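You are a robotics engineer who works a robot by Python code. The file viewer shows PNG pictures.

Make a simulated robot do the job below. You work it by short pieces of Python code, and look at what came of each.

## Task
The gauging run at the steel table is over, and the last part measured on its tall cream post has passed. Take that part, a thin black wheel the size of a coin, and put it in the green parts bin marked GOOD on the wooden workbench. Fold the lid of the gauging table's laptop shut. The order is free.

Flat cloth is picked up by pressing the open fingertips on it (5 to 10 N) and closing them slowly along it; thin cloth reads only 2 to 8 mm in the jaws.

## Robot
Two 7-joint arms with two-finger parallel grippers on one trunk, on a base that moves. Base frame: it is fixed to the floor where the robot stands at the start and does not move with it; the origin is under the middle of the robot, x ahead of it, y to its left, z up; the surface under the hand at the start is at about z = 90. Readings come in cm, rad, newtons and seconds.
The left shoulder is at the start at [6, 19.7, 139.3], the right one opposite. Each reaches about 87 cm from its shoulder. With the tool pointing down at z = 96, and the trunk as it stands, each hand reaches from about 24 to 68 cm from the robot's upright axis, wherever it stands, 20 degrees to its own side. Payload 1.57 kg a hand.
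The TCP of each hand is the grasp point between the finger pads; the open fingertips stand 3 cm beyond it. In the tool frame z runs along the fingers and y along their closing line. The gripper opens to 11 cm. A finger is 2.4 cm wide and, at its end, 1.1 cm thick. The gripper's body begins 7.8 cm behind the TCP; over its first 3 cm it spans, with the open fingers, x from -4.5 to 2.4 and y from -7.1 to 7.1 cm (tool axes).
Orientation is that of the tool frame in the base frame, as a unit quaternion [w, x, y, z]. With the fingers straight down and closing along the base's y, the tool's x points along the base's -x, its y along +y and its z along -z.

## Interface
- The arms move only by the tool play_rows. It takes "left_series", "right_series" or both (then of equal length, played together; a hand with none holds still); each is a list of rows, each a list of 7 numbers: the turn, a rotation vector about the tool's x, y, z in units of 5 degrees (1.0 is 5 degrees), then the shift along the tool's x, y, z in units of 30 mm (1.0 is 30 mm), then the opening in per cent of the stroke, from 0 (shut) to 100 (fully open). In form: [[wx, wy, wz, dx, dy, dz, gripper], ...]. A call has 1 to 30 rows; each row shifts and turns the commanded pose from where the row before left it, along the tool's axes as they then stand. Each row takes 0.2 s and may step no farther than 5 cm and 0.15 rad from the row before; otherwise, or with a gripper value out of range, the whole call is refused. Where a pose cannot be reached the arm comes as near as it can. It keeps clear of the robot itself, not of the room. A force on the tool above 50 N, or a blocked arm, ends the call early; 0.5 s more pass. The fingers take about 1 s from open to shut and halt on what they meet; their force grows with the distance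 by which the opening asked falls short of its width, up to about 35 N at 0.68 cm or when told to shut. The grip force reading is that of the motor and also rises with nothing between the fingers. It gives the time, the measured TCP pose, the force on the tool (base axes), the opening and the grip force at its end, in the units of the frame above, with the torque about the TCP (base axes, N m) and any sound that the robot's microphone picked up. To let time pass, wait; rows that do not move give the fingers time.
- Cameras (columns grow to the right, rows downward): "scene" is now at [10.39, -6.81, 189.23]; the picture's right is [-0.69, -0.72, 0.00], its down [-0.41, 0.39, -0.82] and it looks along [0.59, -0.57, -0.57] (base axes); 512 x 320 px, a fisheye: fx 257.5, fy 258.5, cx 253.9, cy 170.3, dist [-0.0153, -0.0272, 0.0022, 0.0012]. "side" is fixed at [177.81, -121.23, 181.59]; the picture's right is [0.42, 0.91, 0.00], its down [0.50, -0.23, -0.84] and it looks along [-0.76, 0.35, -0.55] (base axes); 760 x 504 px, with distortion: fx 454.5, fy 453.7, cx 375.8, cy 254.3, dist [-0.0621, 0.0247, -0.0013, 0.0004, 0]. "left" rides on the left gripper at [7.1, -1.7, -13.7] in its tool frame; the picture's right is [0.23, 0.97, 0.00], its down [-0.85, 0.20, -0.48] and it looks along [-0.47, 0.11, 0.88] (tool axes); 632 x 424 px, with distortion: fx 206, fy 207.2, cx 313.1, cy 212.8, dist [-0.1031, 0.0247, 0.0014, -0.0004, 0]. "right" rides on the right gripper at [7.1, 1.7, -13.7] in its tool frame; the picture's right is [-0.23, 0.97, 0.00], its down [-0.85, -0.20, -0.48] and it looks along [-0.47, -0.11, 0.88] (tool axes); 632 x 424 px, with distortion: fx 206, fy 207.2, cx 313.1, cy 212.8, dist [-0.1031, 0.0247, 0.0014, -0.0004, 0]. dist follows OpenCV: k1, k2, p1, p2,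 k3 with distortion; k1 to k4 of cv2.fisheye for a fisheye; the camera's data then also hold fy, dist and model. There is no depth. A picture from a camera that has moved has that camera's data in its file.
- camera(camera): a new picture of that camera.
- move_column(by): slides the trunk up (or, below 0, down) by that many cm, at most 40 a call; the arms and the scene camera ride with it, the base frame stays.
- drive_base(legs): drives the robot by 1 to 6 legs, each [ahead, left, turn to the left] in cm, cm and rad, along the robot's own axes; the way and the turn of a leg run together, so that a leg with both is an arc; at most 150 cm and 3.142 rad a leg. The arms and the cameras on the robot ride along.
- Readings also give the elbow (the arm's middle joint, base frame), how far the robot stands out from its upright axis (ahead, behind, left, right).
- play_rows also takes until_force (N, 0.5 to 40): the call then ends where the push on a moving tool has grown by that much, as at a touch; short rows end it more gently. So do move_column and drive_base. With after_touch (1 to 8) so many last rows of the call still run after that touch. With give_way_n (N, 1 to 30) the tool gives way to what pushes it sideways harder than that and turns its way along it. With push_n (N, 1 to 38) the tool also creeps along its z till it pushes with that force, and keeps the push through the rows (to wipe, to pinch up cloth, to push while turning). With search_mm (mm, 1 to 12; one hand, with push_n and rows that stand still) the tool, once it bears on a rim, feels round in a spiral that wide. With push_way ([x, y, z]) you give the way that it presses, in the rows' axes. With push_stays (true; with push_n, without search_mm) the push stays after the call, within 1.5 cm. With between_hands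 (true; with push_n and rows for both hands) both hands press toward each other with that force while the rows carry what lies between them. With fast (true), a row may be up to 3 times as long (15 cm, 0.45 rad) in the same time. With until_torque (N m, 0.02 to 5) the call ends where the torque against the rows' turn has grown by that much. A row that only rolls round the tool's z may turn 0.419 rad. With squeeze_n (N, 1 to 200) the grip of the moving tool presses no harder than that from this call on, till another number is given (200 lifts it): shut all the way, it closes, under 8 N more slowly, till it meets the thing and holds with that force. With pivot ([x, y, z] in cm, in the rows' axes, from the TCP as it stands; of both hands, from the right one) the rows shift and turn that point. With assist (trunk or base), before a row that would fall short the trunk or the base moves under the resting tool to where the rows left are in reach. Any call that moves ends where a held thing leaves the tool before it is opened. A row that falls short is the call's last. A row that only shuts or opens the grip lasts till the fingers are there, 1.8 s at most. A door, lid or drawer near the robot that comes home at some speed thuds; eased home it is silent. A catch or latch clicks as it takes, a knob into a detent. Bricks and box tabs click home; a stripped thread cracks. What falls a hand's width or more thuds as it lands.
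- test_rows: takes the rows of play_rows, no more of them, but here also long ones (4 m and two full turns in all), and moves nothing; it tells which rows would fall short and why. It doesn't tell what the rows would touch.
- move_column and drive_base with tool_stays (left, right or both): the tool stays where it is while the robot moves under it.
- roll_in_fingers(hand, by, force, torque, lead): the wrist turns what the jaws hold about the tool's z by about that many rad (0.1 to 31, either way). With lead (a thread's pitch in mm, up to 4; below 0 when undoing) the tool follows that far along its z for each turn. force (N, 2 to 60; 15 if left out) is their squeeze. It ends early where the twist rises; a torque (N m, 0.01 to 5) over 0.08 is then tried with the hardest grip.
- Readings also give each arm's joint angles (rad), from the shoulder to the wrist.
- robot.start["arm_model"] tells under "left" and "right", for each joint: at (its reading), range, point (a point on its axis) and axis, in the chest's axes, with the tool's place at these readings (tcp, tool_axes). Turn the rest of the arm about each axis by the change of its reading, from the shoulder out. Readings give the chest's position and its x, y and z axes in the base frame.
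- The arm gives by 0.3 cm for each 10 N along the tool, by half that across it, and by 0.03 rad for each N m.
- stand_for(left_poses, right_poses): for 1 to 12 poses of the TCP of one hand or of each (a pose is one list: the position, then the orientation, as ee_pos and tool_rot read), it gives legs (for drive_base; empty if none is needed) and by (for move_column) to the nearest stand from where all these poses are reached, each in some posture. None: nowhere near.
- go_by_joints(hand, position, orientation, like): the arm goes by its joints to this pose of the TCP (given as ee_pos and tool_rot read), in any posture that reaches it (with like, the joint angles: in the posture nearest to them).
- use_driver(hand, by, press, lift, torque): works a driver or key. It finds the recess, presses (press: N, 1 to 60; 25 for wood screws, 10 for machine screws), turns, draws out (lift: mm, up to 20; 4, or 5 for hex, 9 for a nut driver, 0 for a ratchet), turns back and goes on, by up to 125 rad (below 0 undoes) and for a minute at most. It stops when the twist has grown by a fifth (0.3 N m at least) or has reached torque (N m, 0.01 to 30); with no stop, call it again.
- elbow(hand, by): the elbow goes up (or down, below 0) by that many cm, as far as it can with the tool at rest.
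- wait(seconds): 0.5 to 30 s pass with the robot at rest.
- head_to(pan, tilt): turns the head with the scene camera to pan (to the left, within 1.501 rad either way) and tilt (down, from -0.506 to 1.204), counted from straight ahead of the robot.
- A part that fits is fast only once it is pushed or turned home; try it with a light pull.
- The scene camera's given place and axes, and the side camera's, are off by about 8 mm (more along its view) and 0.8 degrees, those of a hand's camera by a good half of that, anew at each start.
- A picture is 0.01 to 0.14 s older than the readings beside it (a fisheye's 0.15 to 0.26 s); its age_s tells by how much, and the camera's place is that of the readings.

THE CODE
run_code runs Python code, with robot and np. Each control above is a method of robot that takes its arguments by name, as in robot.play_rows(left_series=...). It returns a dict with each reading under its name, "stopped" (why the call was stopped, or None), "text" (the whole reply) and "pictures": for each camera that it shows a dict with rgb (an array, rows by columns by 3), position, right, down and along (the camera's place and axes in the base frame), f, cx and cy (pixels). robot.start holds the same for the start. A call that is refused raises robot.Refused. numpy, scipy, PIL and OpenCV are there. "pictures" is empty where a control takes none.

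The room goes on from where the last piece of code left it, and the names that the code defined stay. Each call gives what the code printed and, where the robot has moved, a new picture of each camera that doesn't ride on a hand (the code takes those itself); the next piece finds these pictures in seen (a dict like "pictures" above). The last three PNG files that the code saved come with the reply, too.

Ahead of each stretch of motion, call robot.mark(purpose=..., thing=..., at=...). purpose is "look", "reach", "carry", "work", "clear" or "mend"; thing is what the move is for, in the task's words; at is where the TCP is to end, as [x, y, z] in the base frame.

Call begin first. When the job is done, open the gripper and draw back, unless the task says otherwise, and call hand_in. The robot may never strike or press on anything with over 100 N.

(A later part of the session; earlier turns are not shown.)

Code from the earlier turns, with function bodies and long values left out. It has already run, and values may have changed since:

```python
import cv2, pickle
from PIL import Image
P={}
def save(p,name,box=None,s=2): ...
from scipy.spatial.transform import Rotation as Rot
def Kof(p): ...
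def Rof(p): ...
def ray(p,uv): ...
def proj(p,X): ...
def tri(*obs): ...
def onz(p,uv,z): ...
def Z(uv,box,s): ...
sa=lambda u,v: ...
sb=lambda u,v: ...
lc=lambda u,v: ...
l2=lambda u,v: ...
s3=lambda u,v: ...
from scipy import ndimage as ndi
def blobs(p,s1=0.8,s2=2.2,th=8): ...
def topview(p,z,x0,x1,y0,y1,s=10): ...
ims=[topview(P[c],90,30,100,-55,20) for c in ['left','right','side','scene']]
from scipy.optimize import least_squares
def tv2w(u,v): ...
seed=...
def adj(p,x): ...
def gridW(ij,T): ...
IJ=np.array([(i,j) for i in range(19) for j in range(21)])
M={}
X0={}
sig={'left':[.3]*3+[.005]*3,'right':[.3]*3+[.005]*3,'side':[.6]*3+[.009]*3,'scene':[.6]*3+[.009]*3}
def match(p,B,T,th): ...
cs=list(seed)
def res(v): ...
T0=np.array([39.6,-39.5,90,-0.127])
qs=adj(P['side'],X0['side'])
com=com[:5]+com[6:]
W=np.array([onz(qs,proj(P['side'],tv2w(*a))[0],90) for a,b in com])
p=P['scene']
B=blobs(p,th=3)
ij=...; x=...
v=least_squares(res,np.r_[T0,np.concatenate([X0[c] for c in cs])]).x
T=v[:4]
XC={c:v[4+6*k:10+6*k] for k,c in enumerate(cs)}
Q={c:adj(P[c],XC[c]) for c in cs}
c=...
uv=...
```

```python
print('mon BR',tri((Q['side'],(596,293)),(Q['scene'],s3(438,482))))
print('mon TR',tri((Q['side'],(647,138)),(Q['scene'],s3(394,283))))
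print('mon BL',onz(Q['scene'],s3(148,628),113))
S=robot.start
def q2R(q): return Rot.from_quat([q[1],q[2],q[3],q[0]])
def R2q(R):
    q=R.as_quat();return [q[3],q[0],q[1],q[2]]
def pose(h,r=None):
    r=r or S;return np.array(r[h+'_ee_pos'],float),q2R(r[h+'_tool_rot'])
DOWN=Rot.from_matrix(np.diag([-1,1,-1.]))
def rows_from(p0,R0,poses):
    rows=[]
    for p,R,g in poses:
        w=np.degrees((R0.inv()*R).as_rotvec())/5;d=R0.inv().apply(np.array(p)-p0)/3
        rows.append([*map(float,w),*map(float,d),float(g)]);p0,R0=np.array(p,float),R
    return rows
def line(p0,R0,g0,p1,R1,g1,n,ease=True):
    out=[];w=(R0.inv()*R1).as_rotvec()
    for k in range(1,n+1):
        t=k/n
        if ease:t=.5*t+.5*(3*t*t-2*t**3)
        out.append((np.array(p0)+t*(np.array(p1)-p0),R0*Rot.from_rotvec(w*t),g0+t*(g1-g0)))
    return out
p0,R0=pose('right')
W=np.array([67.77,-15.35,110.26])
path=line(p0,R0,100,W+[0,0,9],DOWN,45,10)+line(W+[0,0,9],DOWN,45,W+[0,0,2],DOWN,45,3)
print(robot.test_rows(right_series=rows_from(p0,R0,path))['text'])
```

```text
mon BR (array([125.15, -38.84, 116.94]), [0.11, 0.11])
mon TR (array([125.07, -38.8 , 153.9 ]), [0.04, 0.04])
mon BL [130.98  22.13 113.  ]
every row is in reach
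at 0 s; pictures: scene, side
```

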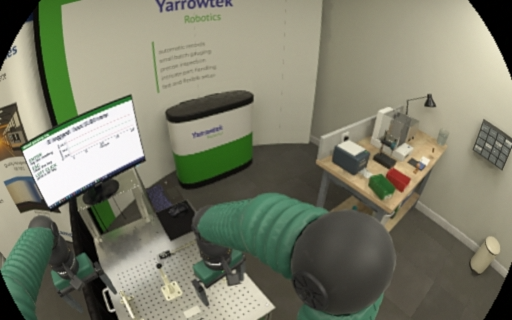

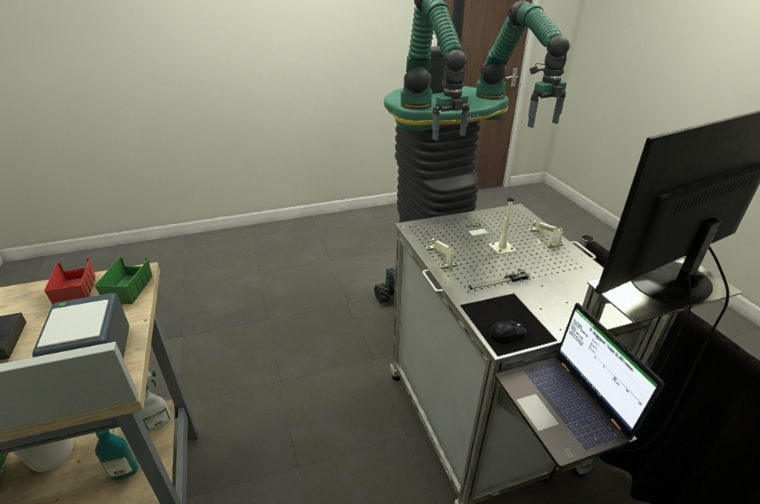

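```python
robot.mark(purpose='reach',thing='thin black wheel',at=[67.8,-15.4,112.4])
tgt=W+[0,0,6.5]
S=robot.play_rows(right_series=rows_from(p0,R0,line(p0,R0,100,tgt,DOWN,45,11)))
print(S['text'])
R1=robot.camera(camera='right')['pictures']['right'];S1=S
save(R1,'a.png');save(R1,'b.png',(260,120,390,220),s=9)
```

```text
t: 3.0
left_ee_pos: [53.02, 7.81, 132.95]
left_tool_rot: [-0.001, 0.0, 1.0, 0.0]
left_contact_force: [0.5, -0.3, -0.5]
left_ft_torque: [0.03, -0.05, 0.0]
left_width: 11.02
left_grip_force: 0.1
left_joint angles: [-0.253, 0.497, -0.007, 1.426, 0.002, 1.216, 0.246]
left_elbow: [23.31, 15.27, 164.62]
right_ee_pos: [67.92, -15.25, 117.01]
right_tool_rot: [-0.001, 0.001, 1.0, 0.001]
right_contact_force: [0.5, 0.4, -0.1]
right_ft_torque: [-0.01, -0.05, 0.03]
right_width: 5.01
right_grip_force: 0.0
right_joint angles: [-0.035, 1.274, 0.141, 0.529, -0.138, 1.344, 0.11]
right_elbow: [36.4, -17.98, 145.22]
right joints allow a turn about the tool's z of: [2.967, -3.142]
trunk travel left (down, up): [-88.8, 10.2]
robot x, y, heading: [-0.42, -0.1, -0.001]
stands out: [72.4, 28.9, 27.9, 26.7]
chest position: [0.43, 0.01, 139.16]
chest axes: [[1.0, 0.0, -0.0029], [0.0, 1.0, 0.0003], [0.0029, -0.0003, 1.0]]
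head pan, tilt: [-0.763, 0.604]
at 3 s; pictures: scene, side, a.png, b.png
```

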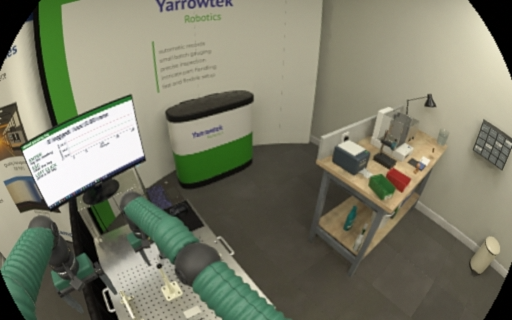

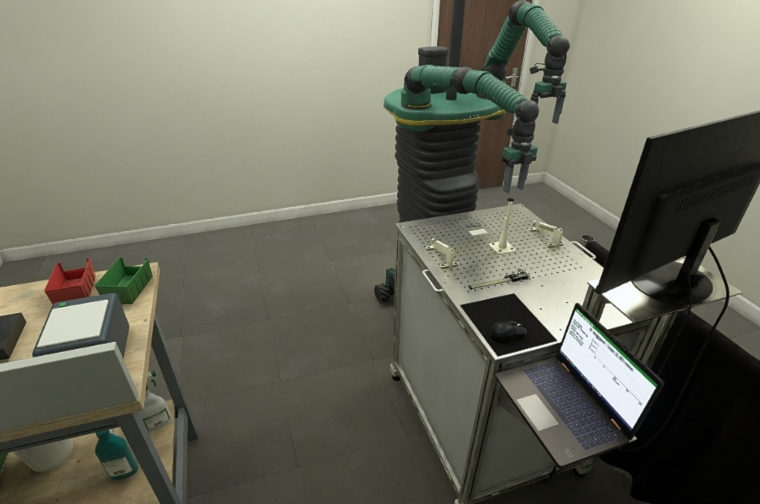

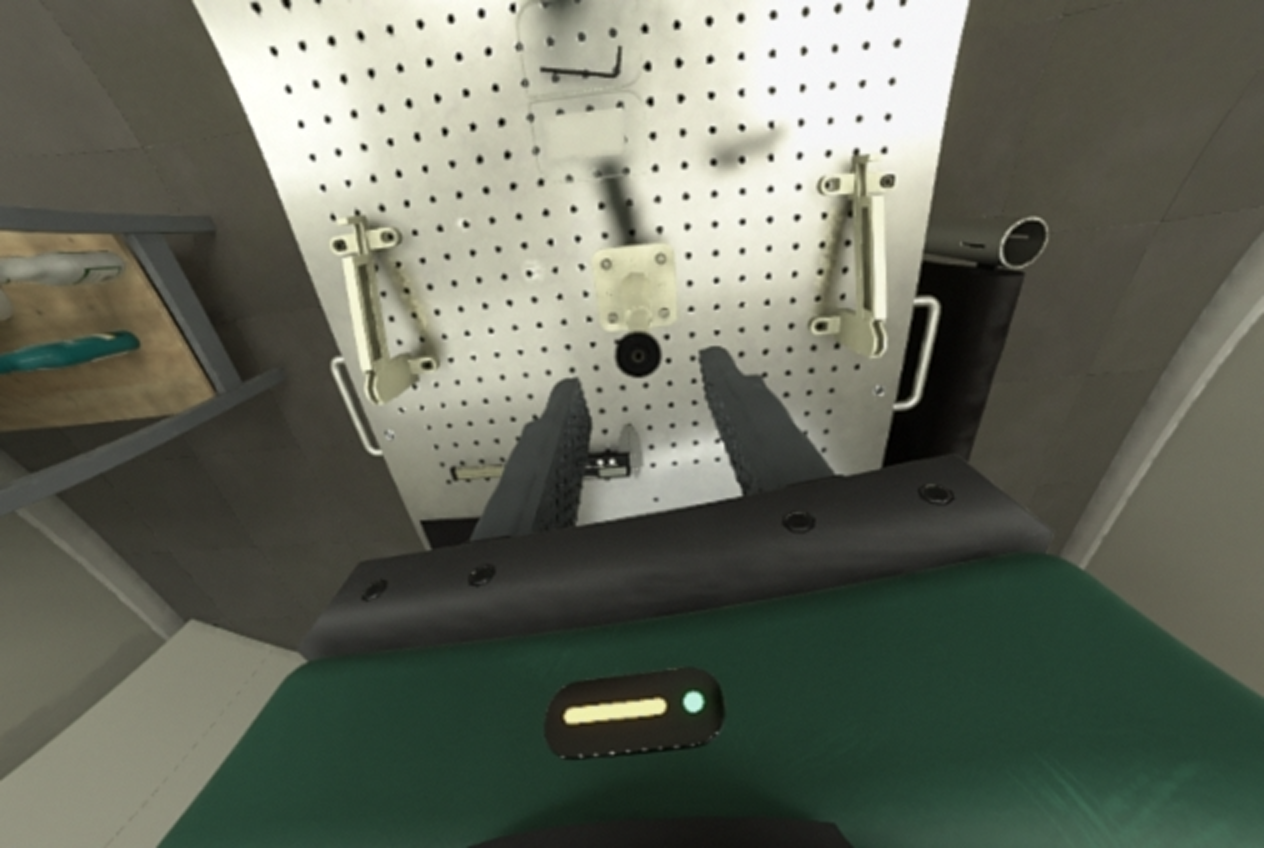

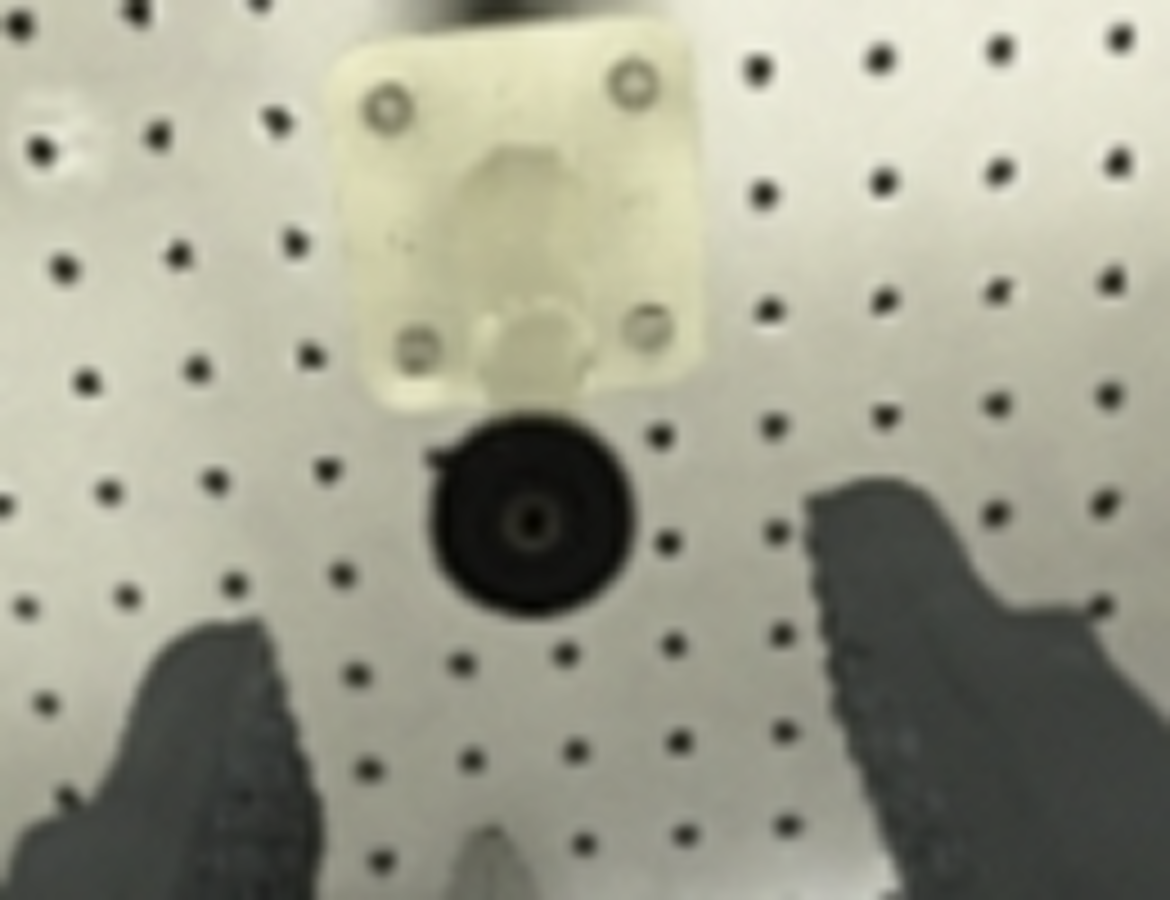

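```python
rb=lambda u,v:Z((u,v),(260,120),9)
p=R1;x=XC['right'].copy();B=blobs(p,s1=1.2,s2=3,th=6)
for th in (4,2,1):
    ij,uv=match(adj(p,x),B,T,th)
    x=least_squares(lambda x:(proj(adj(p,x),gridW(ij,T))-uv).ravel()/.3,x,loss='soft_l1').x
print(len(ij),x[:3],np.degrees(x[3:]),np.std(proj(adj(p,x),gridW(ij,T))-uv));q1=adj(p,x);XR1=x
W,e=tri((Q['side'],sa(663,239)),(Q['left'],lc(344,538)),(q1,rb(532,516)));print(W,e)
print('dia',np.linalg.norm(onz(q1,rb(430,520),W[2])-onz(q1,rb(635,512),W[2])))
pt,Rt=pose('right')
a=onz(q1,rb(262,620),pt[2]-3);b=onz(q1,rb(806,497),pt[2]-3);print('tips',a,b,(a+b)/2,np.linalg.norm(a-b),pt)
sd=adj(seen['side'],XC['side'])
im=cv2.resize(seen['side']['rgb'][140:230,480:560],None,fx=12,fy=12,interpolation=cv2.INTER_CUBIC)
for X in [pt+[0,2.5,-3],pt+[0,-2.5,-3],W]:
    u=(proj(sd,X)[0]-[480,140]+.5)*12-.5;cv2.circle(im,tuple(int(t) for t in u),4,(255,0,0),-1)
Image.fromarray(im).save('a.png')
L1=robot.camera(camera='left')['pictures']['left'];save(L1,'b.png',(110,160,230,260),s=9)
```

```text
276 [ 0.53 -0.54 -0.09] [-0.28  0.63 -0.16] 0.1557357158472832
[ 67.77 -15.29 110.28] [0.05, 0.03, 0.04]
dia 2.331841959663899
tips [ 66.99 -17.78 114.01] [ 66.98 -12.54 114.01] [ 66.99 -15.16 114.01] 5.241314660291068 [ 67.92 -15.25 117.01]
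at 3 s; pictures: a.png, b.png
```

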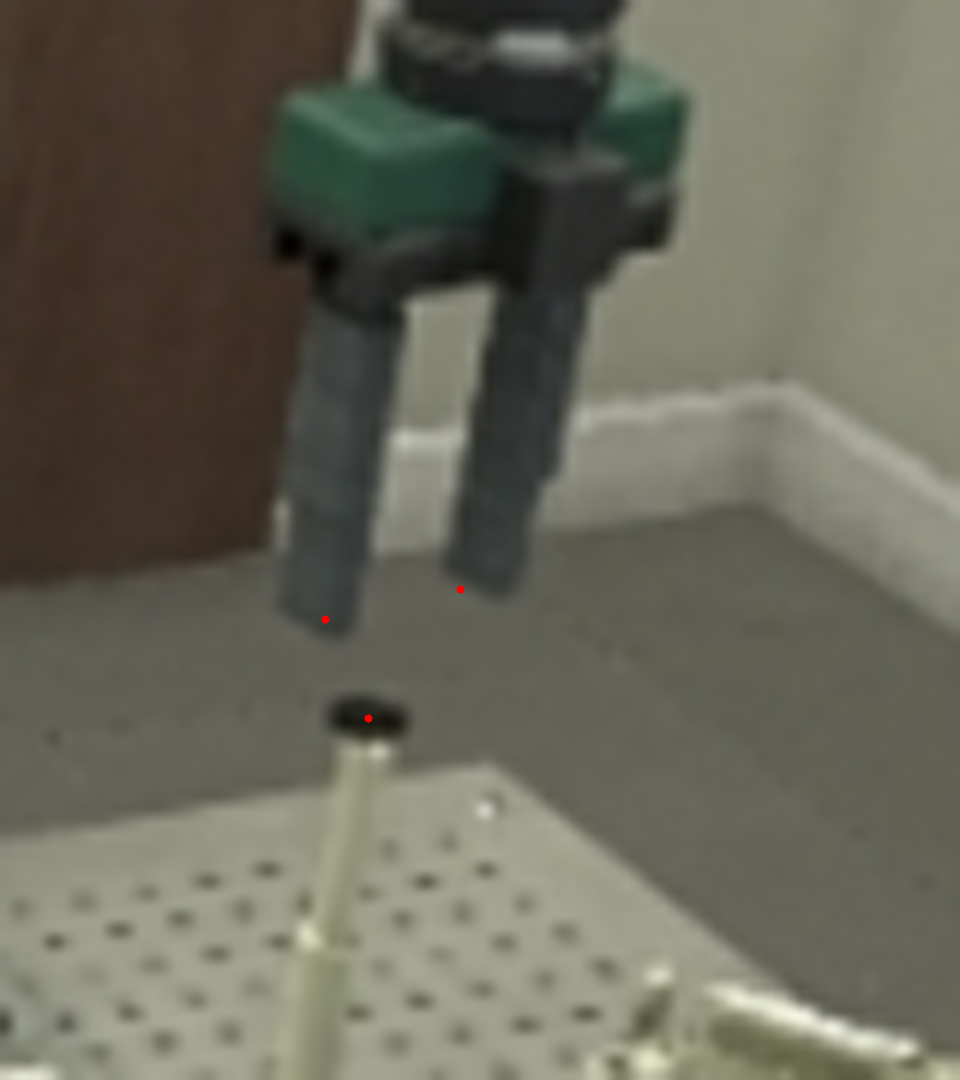

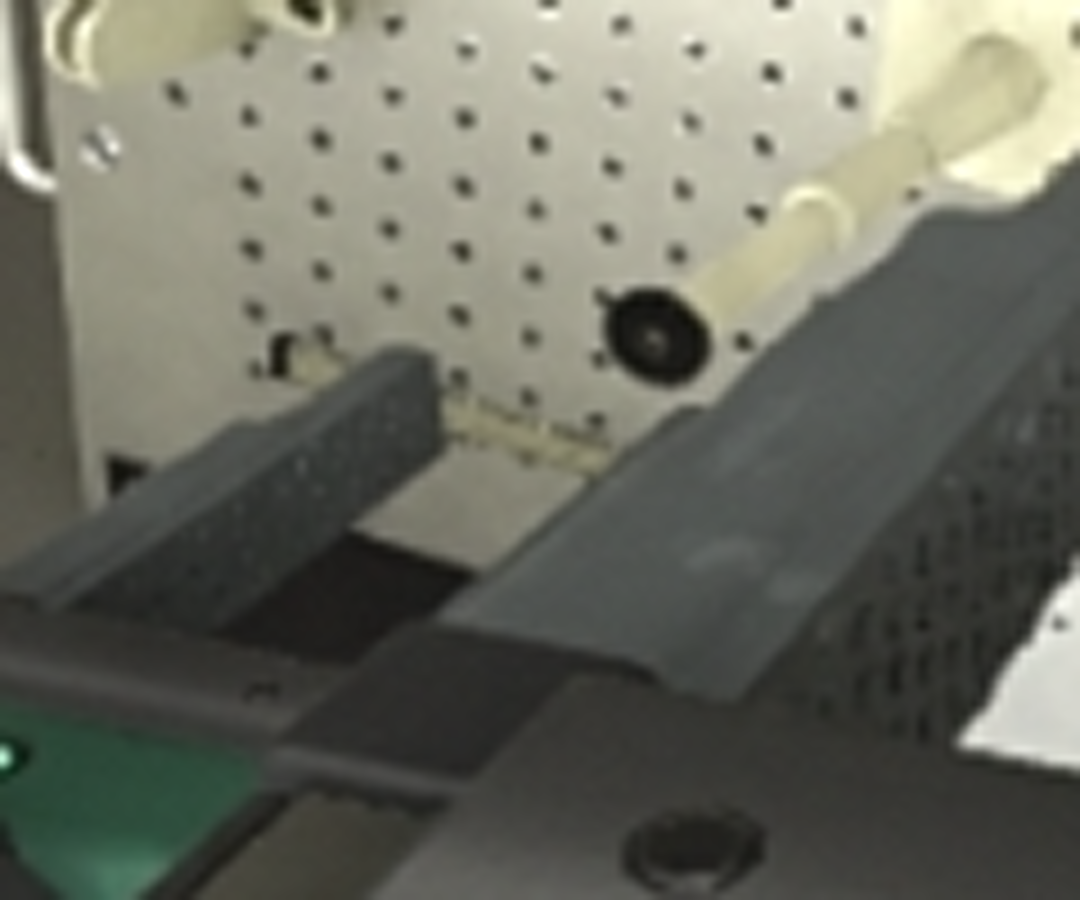

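```python
pt,Rt=pose('right')
tg=np.array([67.7,-15.37,112.35])
S=robot.play_rows(right_series=rows_from(pt,Rt,line(pt,Rt,45,tg,Rt,34,4)))
print(S['right_ee_pos'],S['right_width'],S['right_contact_force'],S['stopped'])
R2=robot.camera(camera='right')['pictures']['right']
save(R2,'b.png',(260,140,390,240),s=9)
save(robot.camera(camera='side')['pictures']['side'],'a.png',(480,150,560,230),s=12)
```

```text
[67.52, -15.41, 112.36] 3.71 [-0.4, 0.3, 0.9] None
at 5 s; pictures: scene, side, b.png, a.png
```

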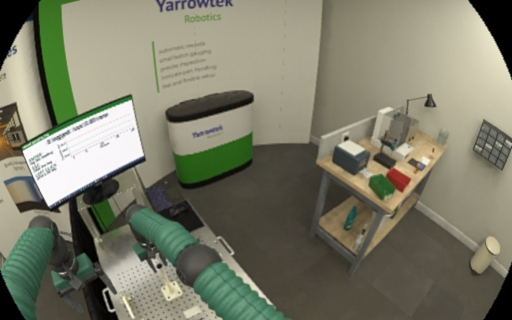

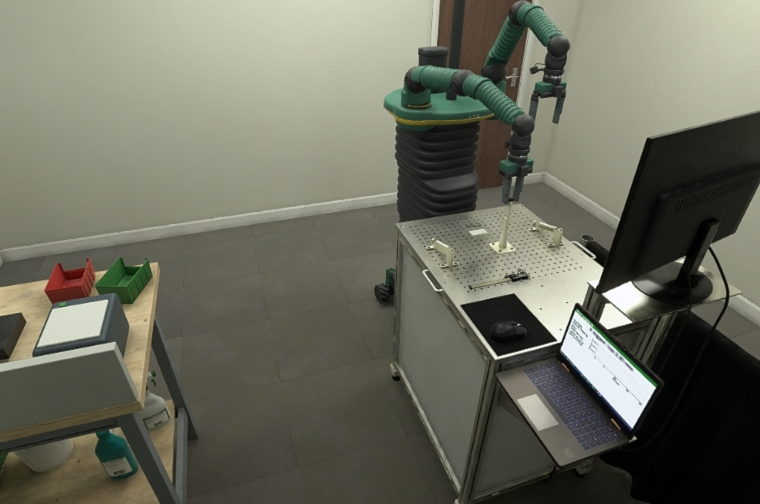

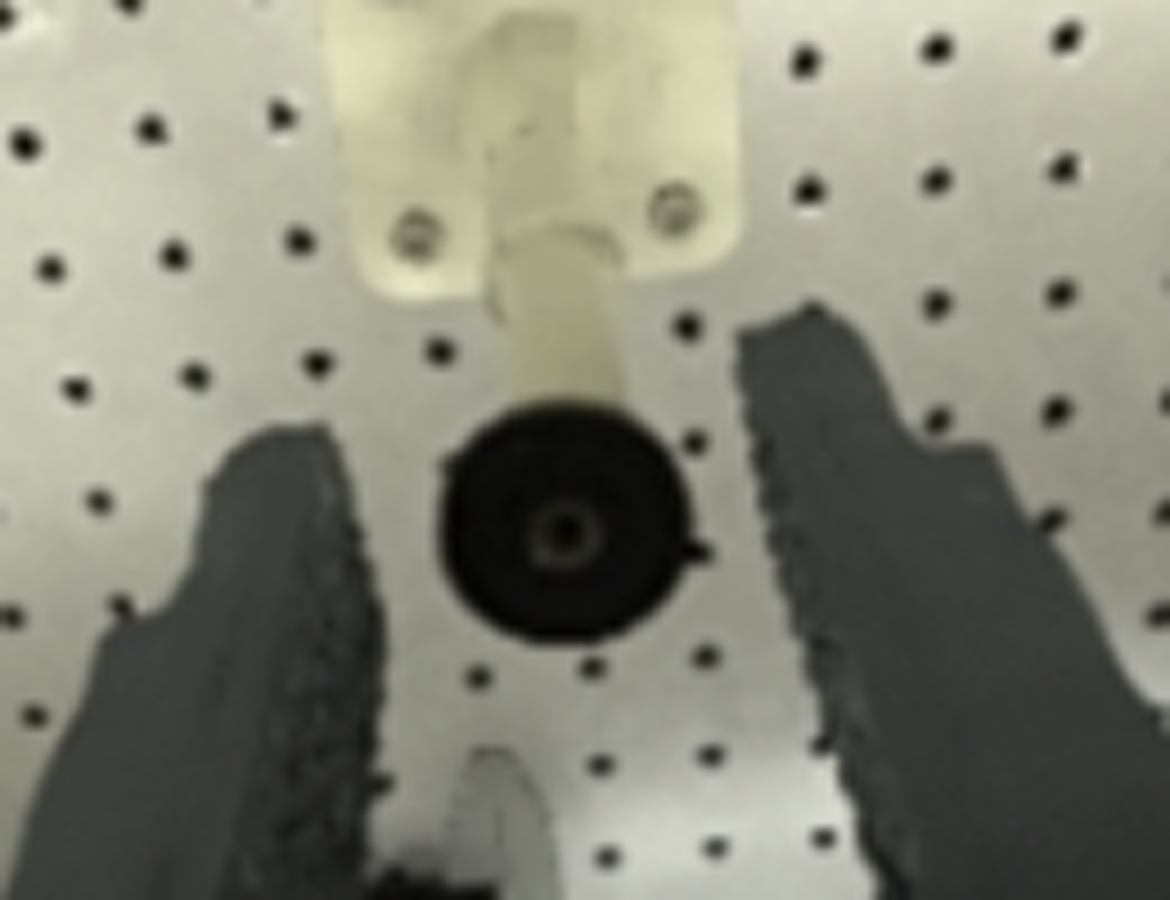

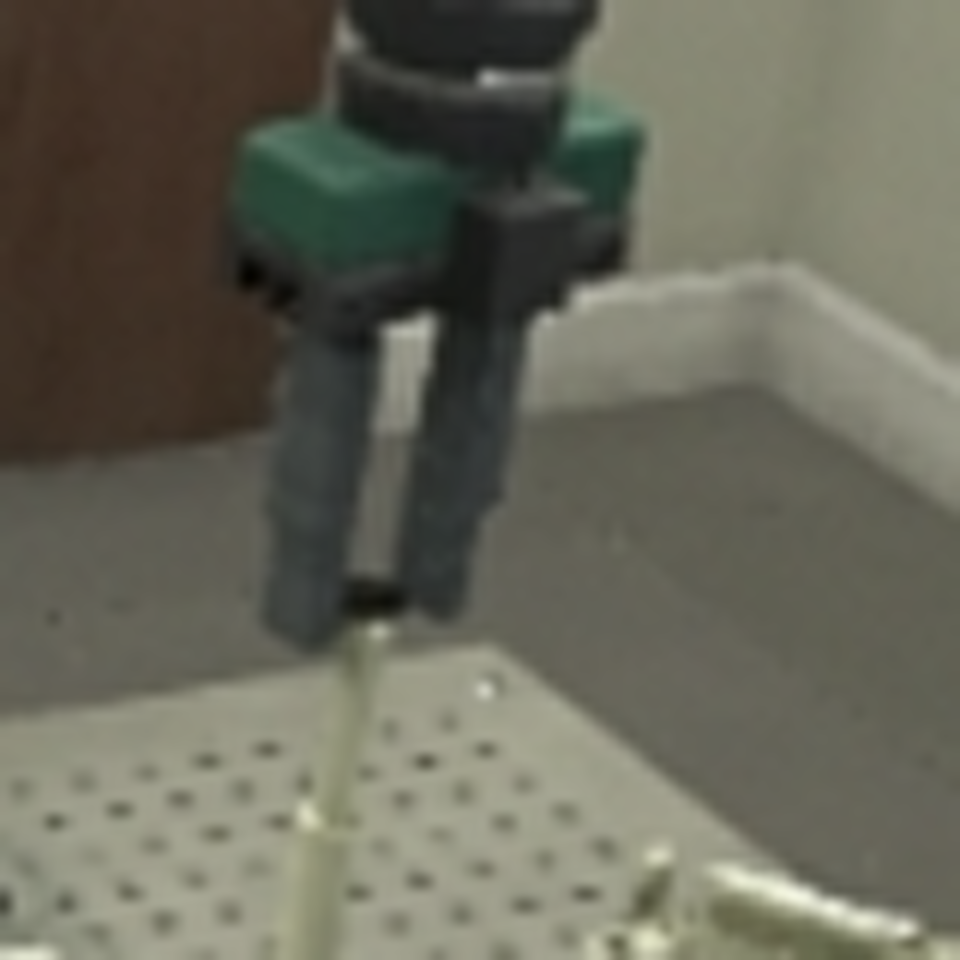

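```python
S=robot.play_rows(right_series=[[0,0,0,0,0,0,0]],squeeze_n=12)
print(S['text'])
R3=robot.camera(camera='right')['pictures']['right']
save(R3,'b.png',(260,140,390,240),s=7)
```

```text
t: 6.7
left_ee_pos: [53.24, 7.86, 133.09]
left_tool_rot: [-0.001, 0.0, 1.0, -0.001]
left_contact_force: [-0.8, 1.0, -0.6]
left_mean force: [0.16, -0.01, 0.02]
left_ft_torque: [0.01, -0.04, 0.03]
left_width: 11.02
left_grip_force: 0.2
left_joint angles: [-0.253, 0.501, -0.007, 1.424, 0.002, 1.216, 0.246]
left_elbow: [23.59, 15.25, 165.02]
right_ee_pos: [67.49, -15.37, 112.34]
right_tool_rot: [0.001, 0.001, 1.0, -0.002]
right_contact_force: [0.3, 0.2, 1.7]
right_mean force: [0.04, 0.07, 0.55]
right_ft_torque: [-0.02, -0.01, 0.0]
right_width: 2.34
right_grip_force: 9.7
right_joint angles: [-0.031, 1.302, 0.133, 0.623, -0.14, 1.215, 0.117]
right_elbow: [36.98, -18.08, 144.01]
right joints allow a turn about the tool's z of: [2.967, -3.316]
trunk travel left (down, up): [-88.8, 10.2]
robot x, y, heading: [-0.42, -0.1, -0.001]
stands out: [71.9, 28.9, 27.9, 26.7]
chest position: [0.41, 0.02, 139.16]
chest axes: [[1.0, 0.0, -0.0028], [0.0, 1.0, 0.0002], [0.0028, -0.0002, 1.0]]
head pan, tilt: [-0.763, 0.604]
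at 7 s; pictures: scene, side, b.png
```

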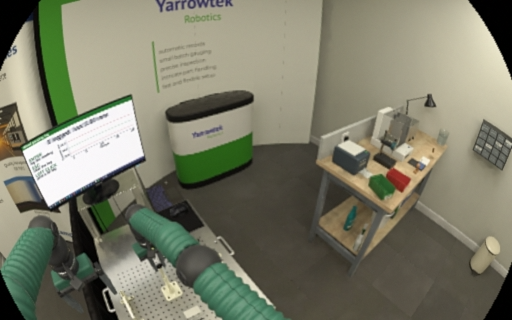

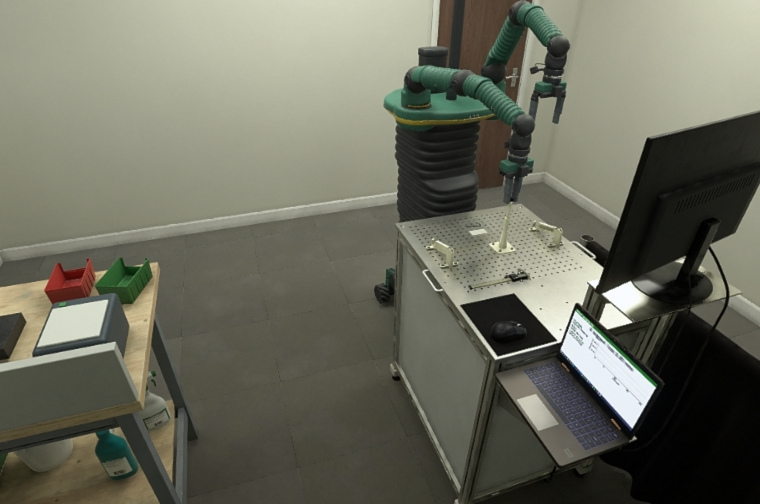

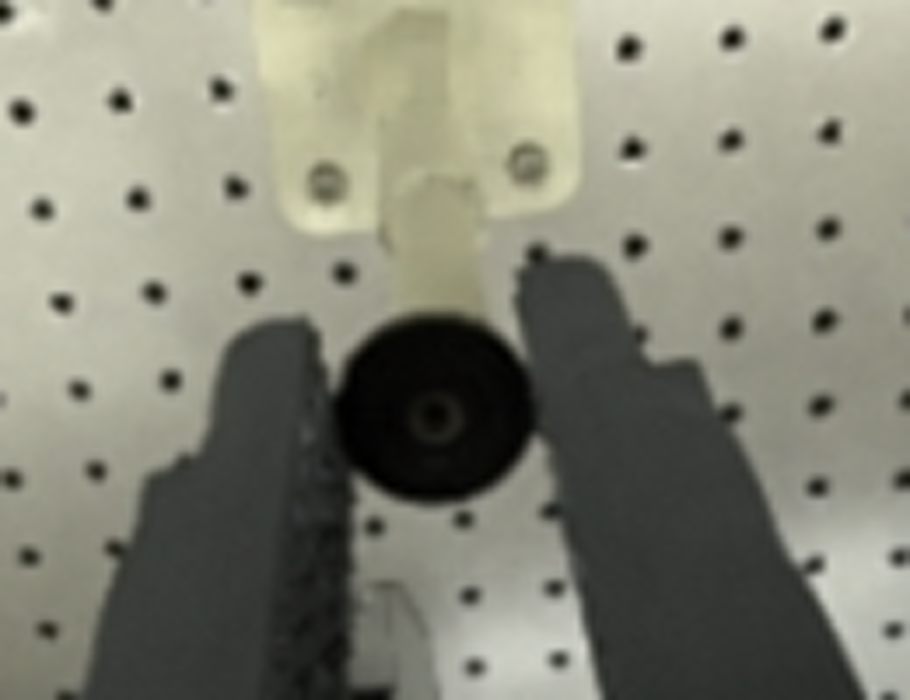

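```python
sg=lambda u,v:Z((u,v),(0,230),6)
s7=lambda u,v:Z((u,v),(300,90),7)
print('back left top',tri((Q['side'],sg(762,343)),(Q['scene'],s7(487,615))))
print('back right top',tri((Q['side'],sg(572,331)),(Q['scene'],s7(566,588))))
for n,uv in dict(bl=(762,343),br=(572,331),fr=(724,167),fl=(886,172)).items(): print(n,onz(Q['side'],sg(*uv),97))
for n,uv in dict(bl=(795,441),fl=(916,275)).items(): print(n,onz(Q['side'],sg(*uv),89.5))
print('wheel FR',onz(Q['right'],l2(632,201),7),onz(Q['right'],l2(617,175),7),'caster',onz(Q['right'],l2(577,232),7))
print('trunk front',[onz(Q['right'],l2(720,163),z) for z in (30,60)])
print('wheel FL',onz(Q['left'],l2(688,160),7),onz(Q['left'],l2(703,130),7))
save(Q['scene'],'a.png',(135,165,205,235),s=14)
save(Q['side'],'b.png',(485,295,675,480),s=7)
```

```text
back left top (array([  45.09, -142.06,   96.96]), [0.11, 0.11])
back right top (array([  40.77, -151.03,   97.69]), [0.02, 0.02])
bl [  44.98 -142.13   97.  ]
br [  39.62 -151.3    97.  ]
fr [  26.07 -143.93   97.  ]
fl [  30.59 -135.46   97.  ]
bl [  43.44 -142.56   89.5 ]
fl [  29.95 -135.71   89.5 ]
wheel FR [ 29.02 -21.2    7.  ] [ 21.28 -23.84   7.  ] caster [ 33.51 -39.29   7.  ]
trunk front [array([25.89,  0.81, 30.  ]), array([27.43, -5.46, 60.  ])]
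wheel FL [28.68 22.03  7.  ] [20.03 24.09  7.  ]
at 7 s; pictures: a.png, b.png
```

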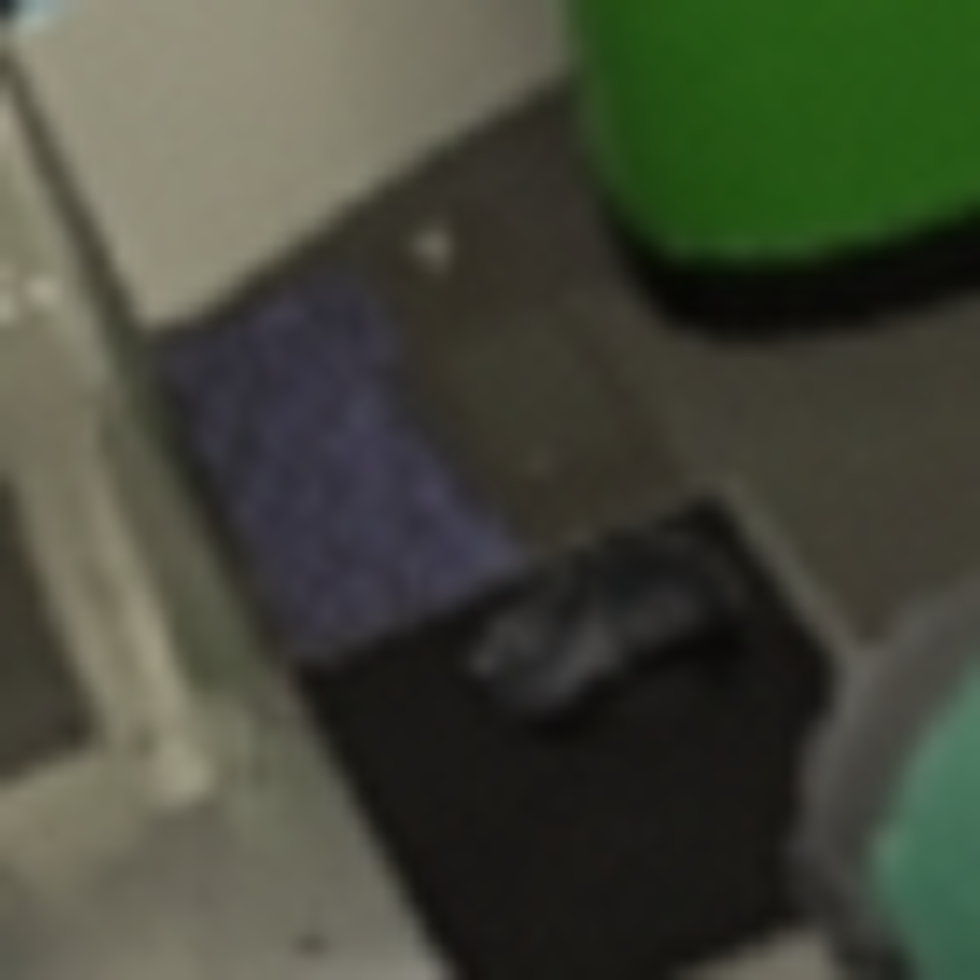

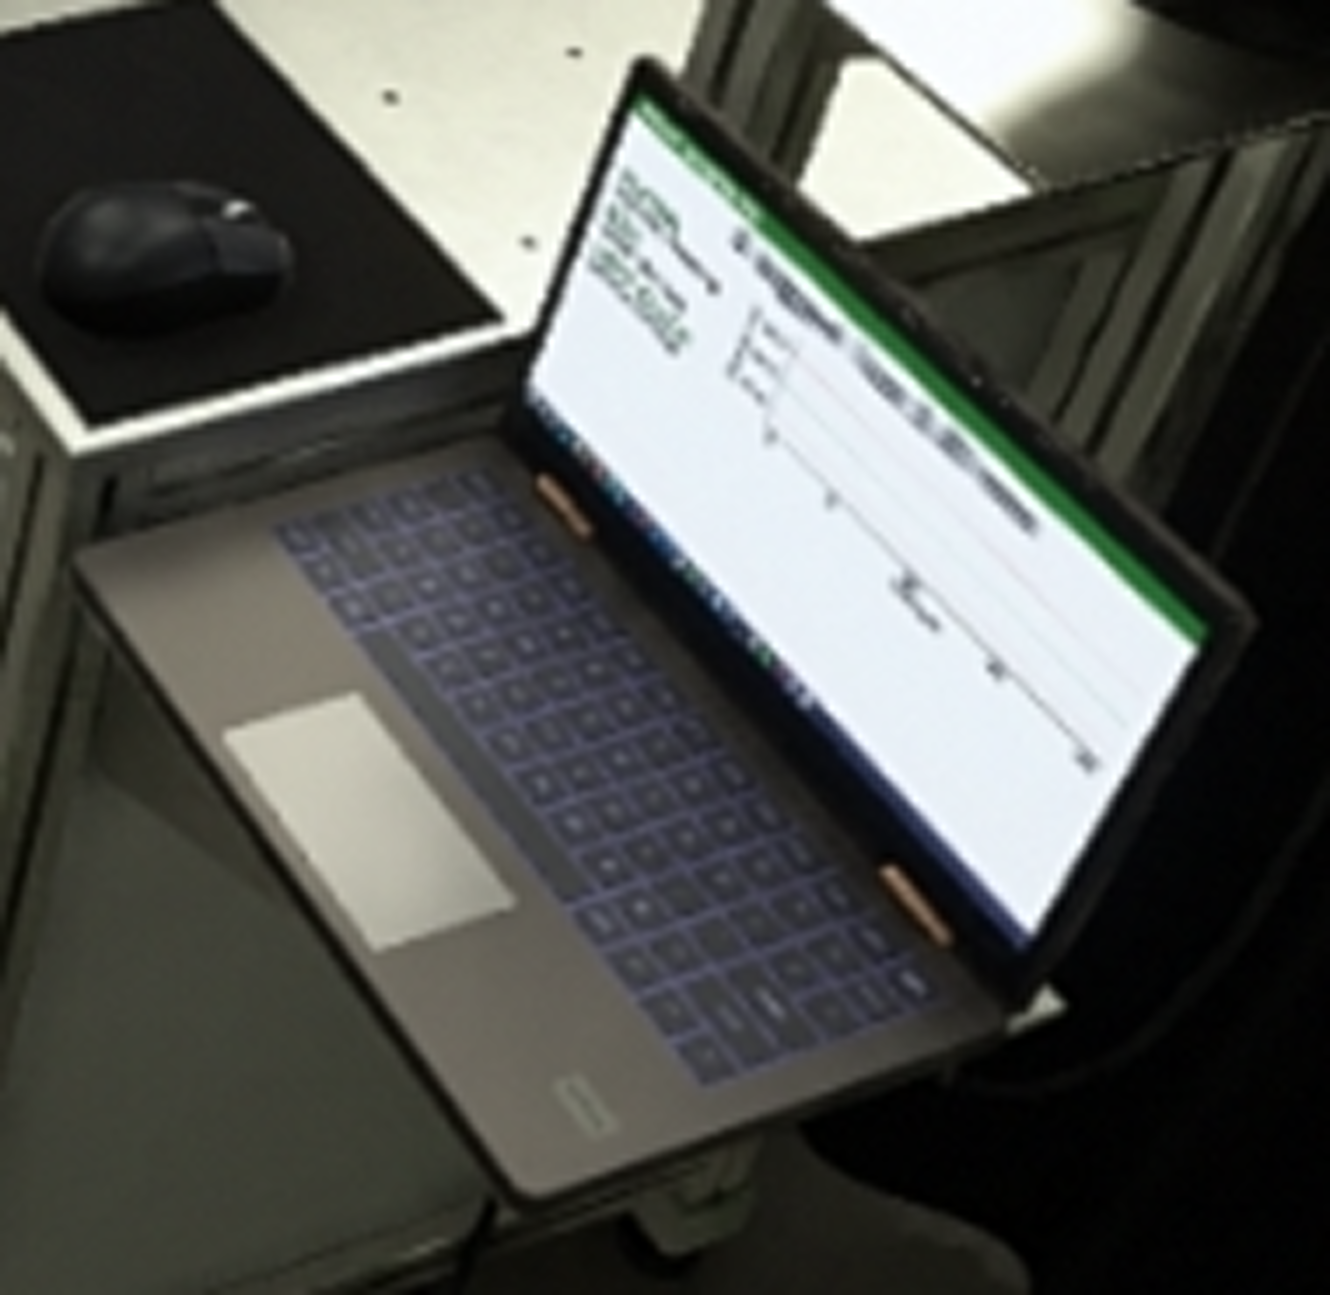

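```python
s14=lambda u,v:Z((u,v),(135,165),14)
sl=lambda u,v:Z((u,v),(485,295),7)
print('logo',tri((Q['side'],sl(585,1105)),(Q['scene'],s14(432,245))))
print('kbd',tri((Q['side'],sl(706,1088)),(Q['scene'],s14(345,270))))
for z in (84,85,86):
    print(z,{n:onz(Q['side'],sl(*uv),z) for n,uv in dict(fl=(72,556),fr=(527,1205),hr=(1008,1020),hl=(500,428),h1=(563,507),h2=(916,905)).items()})
```

```text
logo (array([140.96, -52.72,  85.34]), [0.01, 0.01])
kbd (array([142.29, -48.54,  85.28]), [0.01, 0.01])
84 {'fl': array([112.88, -52.26,  84.  ]), 'fr': array([142.35, -56.24,  84.  ]), 'hr': array([144.67, -35.98,  84.  ]), 'hl': array([115.15, -31.57,  84.  ]), 'h1': array([119.67, -32.44,  84.  ]), 'h2': array([139.85, -35.03,  84.  ])}
85 {'fl': array([113.54, -52.96,  85.  ]), 'fr': array([142.7 , -56.89,  85.  ]), 'hr': array([145.01, -36.85,  85.  ]), 'hl': array([115.79, -32.48,  85.  ]), 'h1': array([120.26, -33.34,  85.  ]), 'h2': array([140.23, -35.9 ,  85.  ])}
86 {'fl': array([114.2 , -53.66,  86.  ]), 'fr': array([143.06, -57.55,  86.  ]), 'hr': array([145.34, -37.71,  86.  ]), 'hl': array([116.42, -33.4 ,  86.  ]), 'h1': array([120.85, -34.25,  86.  ]), 'h2': array([140.61, -36.78,  86.  ])}
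at 7 s; pictures: none, as the robot has not moved
```

```python
robot.mark(purpose='carry',thing='thin black wheel',at=[36,-143.6,93.4])
pt,Rt=pose('right')
Rz=lambda a:Rot.from_euler('z',a,degrees=True)
path=[(pt+[0,0,h],Rt,0) for h in (0.5,1.5,3.0)]
path+=[(pt+[-0.5,-0.5,4.8],Rt,0)]
path+=line(path[-1][0],Rt,0,np.array([41.6,-51.6,115]),Rz(60)*DOWN,0,15)
rows=rows_from(pt,Rt,path)
t=robot.test_rows(right_series=rows+[[0,0,0,0,0,7.3,0]])['text'];print(t)
if 'every row' in t:
    S=robot.play_rows(right_series=rows);print(S['text'])
    R4=robot.camera(camera='right')['pictures']['right'];save(R4,'a.png')
```

```text
every row is in reach
t: 11.6
left_ee_pos: [53.17, 7.82, 133.05]
left_tool_rot: [-0.001, 0.0, 1.0, 0.0]
left_contact_force: [0.3, 0.0, -0.1]
left_ft_torque: [-0.01, -0.03, -0.02]
left_width: 11.02
left_grip_force: 0.0
left_joint angles: [-0.25, 0.504, -0.007, 1.421, 0.003, 1.216, 0.243]
left_elbow: [23.43, 15.0, 164.9]
right_ee_pos: [41.67, -51.82, 114.86]
right_tool_rot: [0.0, -0.5, 0.866, 0.003]
right_contact_force: [0.0, 0.1, 0.3]
right_ft_torque: [0.02, 0.04, -0.03]
right_width: 2.35
right_grip_force: 10.4
right_joint angles: [1.002, 0.789, 0.368, 1.634, -0.367, 0.791, -1.518]
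right_elbow: [20.23, -39.8, 158.71]
right joints allow a turn about the tool's z of: [5.411, -1.92]
trunk travel left (down, up): [-88.8, 10.2]
robot x, y, heading: [-0.42, -0.1, -0.001]
stands out: [57.7, 29.0, 27.6, 59.5]
chest position: [0.34, -0.21, 139.36]
chest axes: [[1.0, 0.0, -0.0022], [0.0, 1.0, 0.0018], [0.0022, -0.0018, 1.0]]
head pan, tilt: [-0.763, 0.604]
at 12 s; pictures: scene, side, a.png
```

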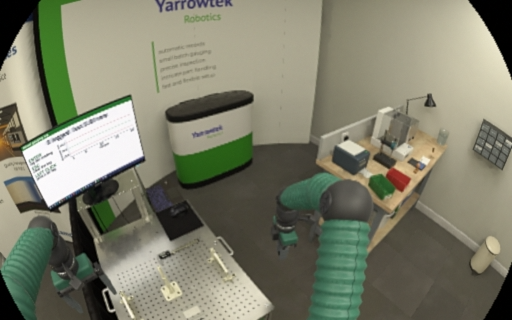

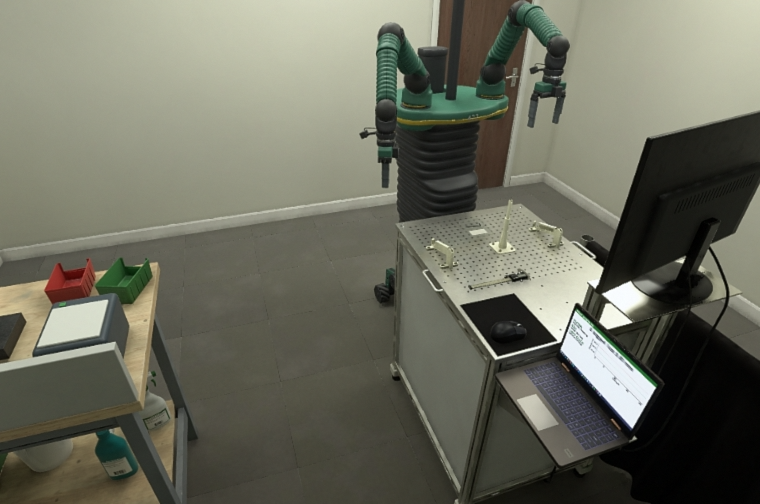

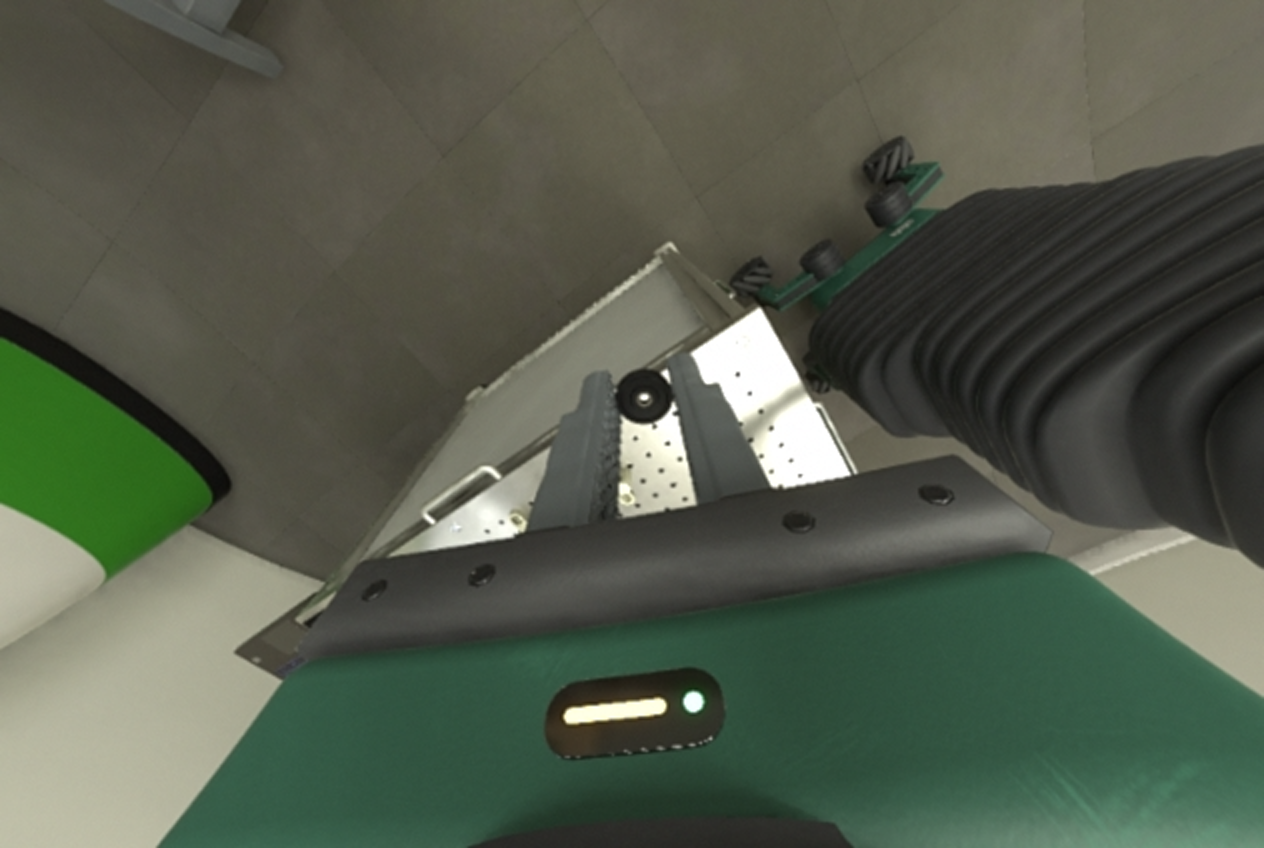

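```python
robot.mark(purpose='carry',thing='thin black wheel',at=[35.5,-143.5,115])
S=robot.drive_base(legs=[[-6.5,-91.5,0]]);print(S['text'])
R5=robot.camera(camera='right')['pictures']['right'];save(R5,'a.png');S5=S
L5=robot.camera(camera='left')['pictures']['left'];save(L5,'b.png')
```

```text
t: 17.0
left_ee_pos: [47.09, -84.26, 132.95]
left_tool_rot: [0.0, -0.003, 1.0, 0.002]
left_contact_force: [-0.3, 0.6, -0.1]
left_ft_torque: [0.0, -0.02, 0.02]
left_width: 11.02
left_grip_force: 0.0
left_joint angles: [-0.251, 0.504, -0.007, 1.421, 0.003, 1.216, 0.243]
left_elbow: [17.06, -76.85, 164.88]
right_ee_pos: [35.8, -143.81, 114.78]
right_tool_rot: [0.0, -0.503, 0.865, 0.003]
right_contact_force: [0.2, -0.4, -0.9]
right_ft_torque: [0.0, -0.03, 0.01]
right_width: 2.35
right_grip_force: 9.5
right_joint angles: [1.002, 0.789, 0.368, 1.634, -0.365, 0.789, -1.518]
right_elbow: [14.42, -131.73, 158.89]
trunk travel left (down, up): [-88.9, 10.1]
robot x, y, heading: [-5.94, -92.06, 0.006]
stands out: [57.7, 29.9, 28.3, 59.6]
chest position: [-5.88, -92.51, 139.32]
chest axes: [[1.0, 0.0064, -0.0022], [-0.0064, 1.0, 0.0023], [0.0023, -0.0023, 1.0]]
head pan, tilt: [-0.763, 0.604]
at 17 s; pictures: scene, side, a.png, b.png
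```

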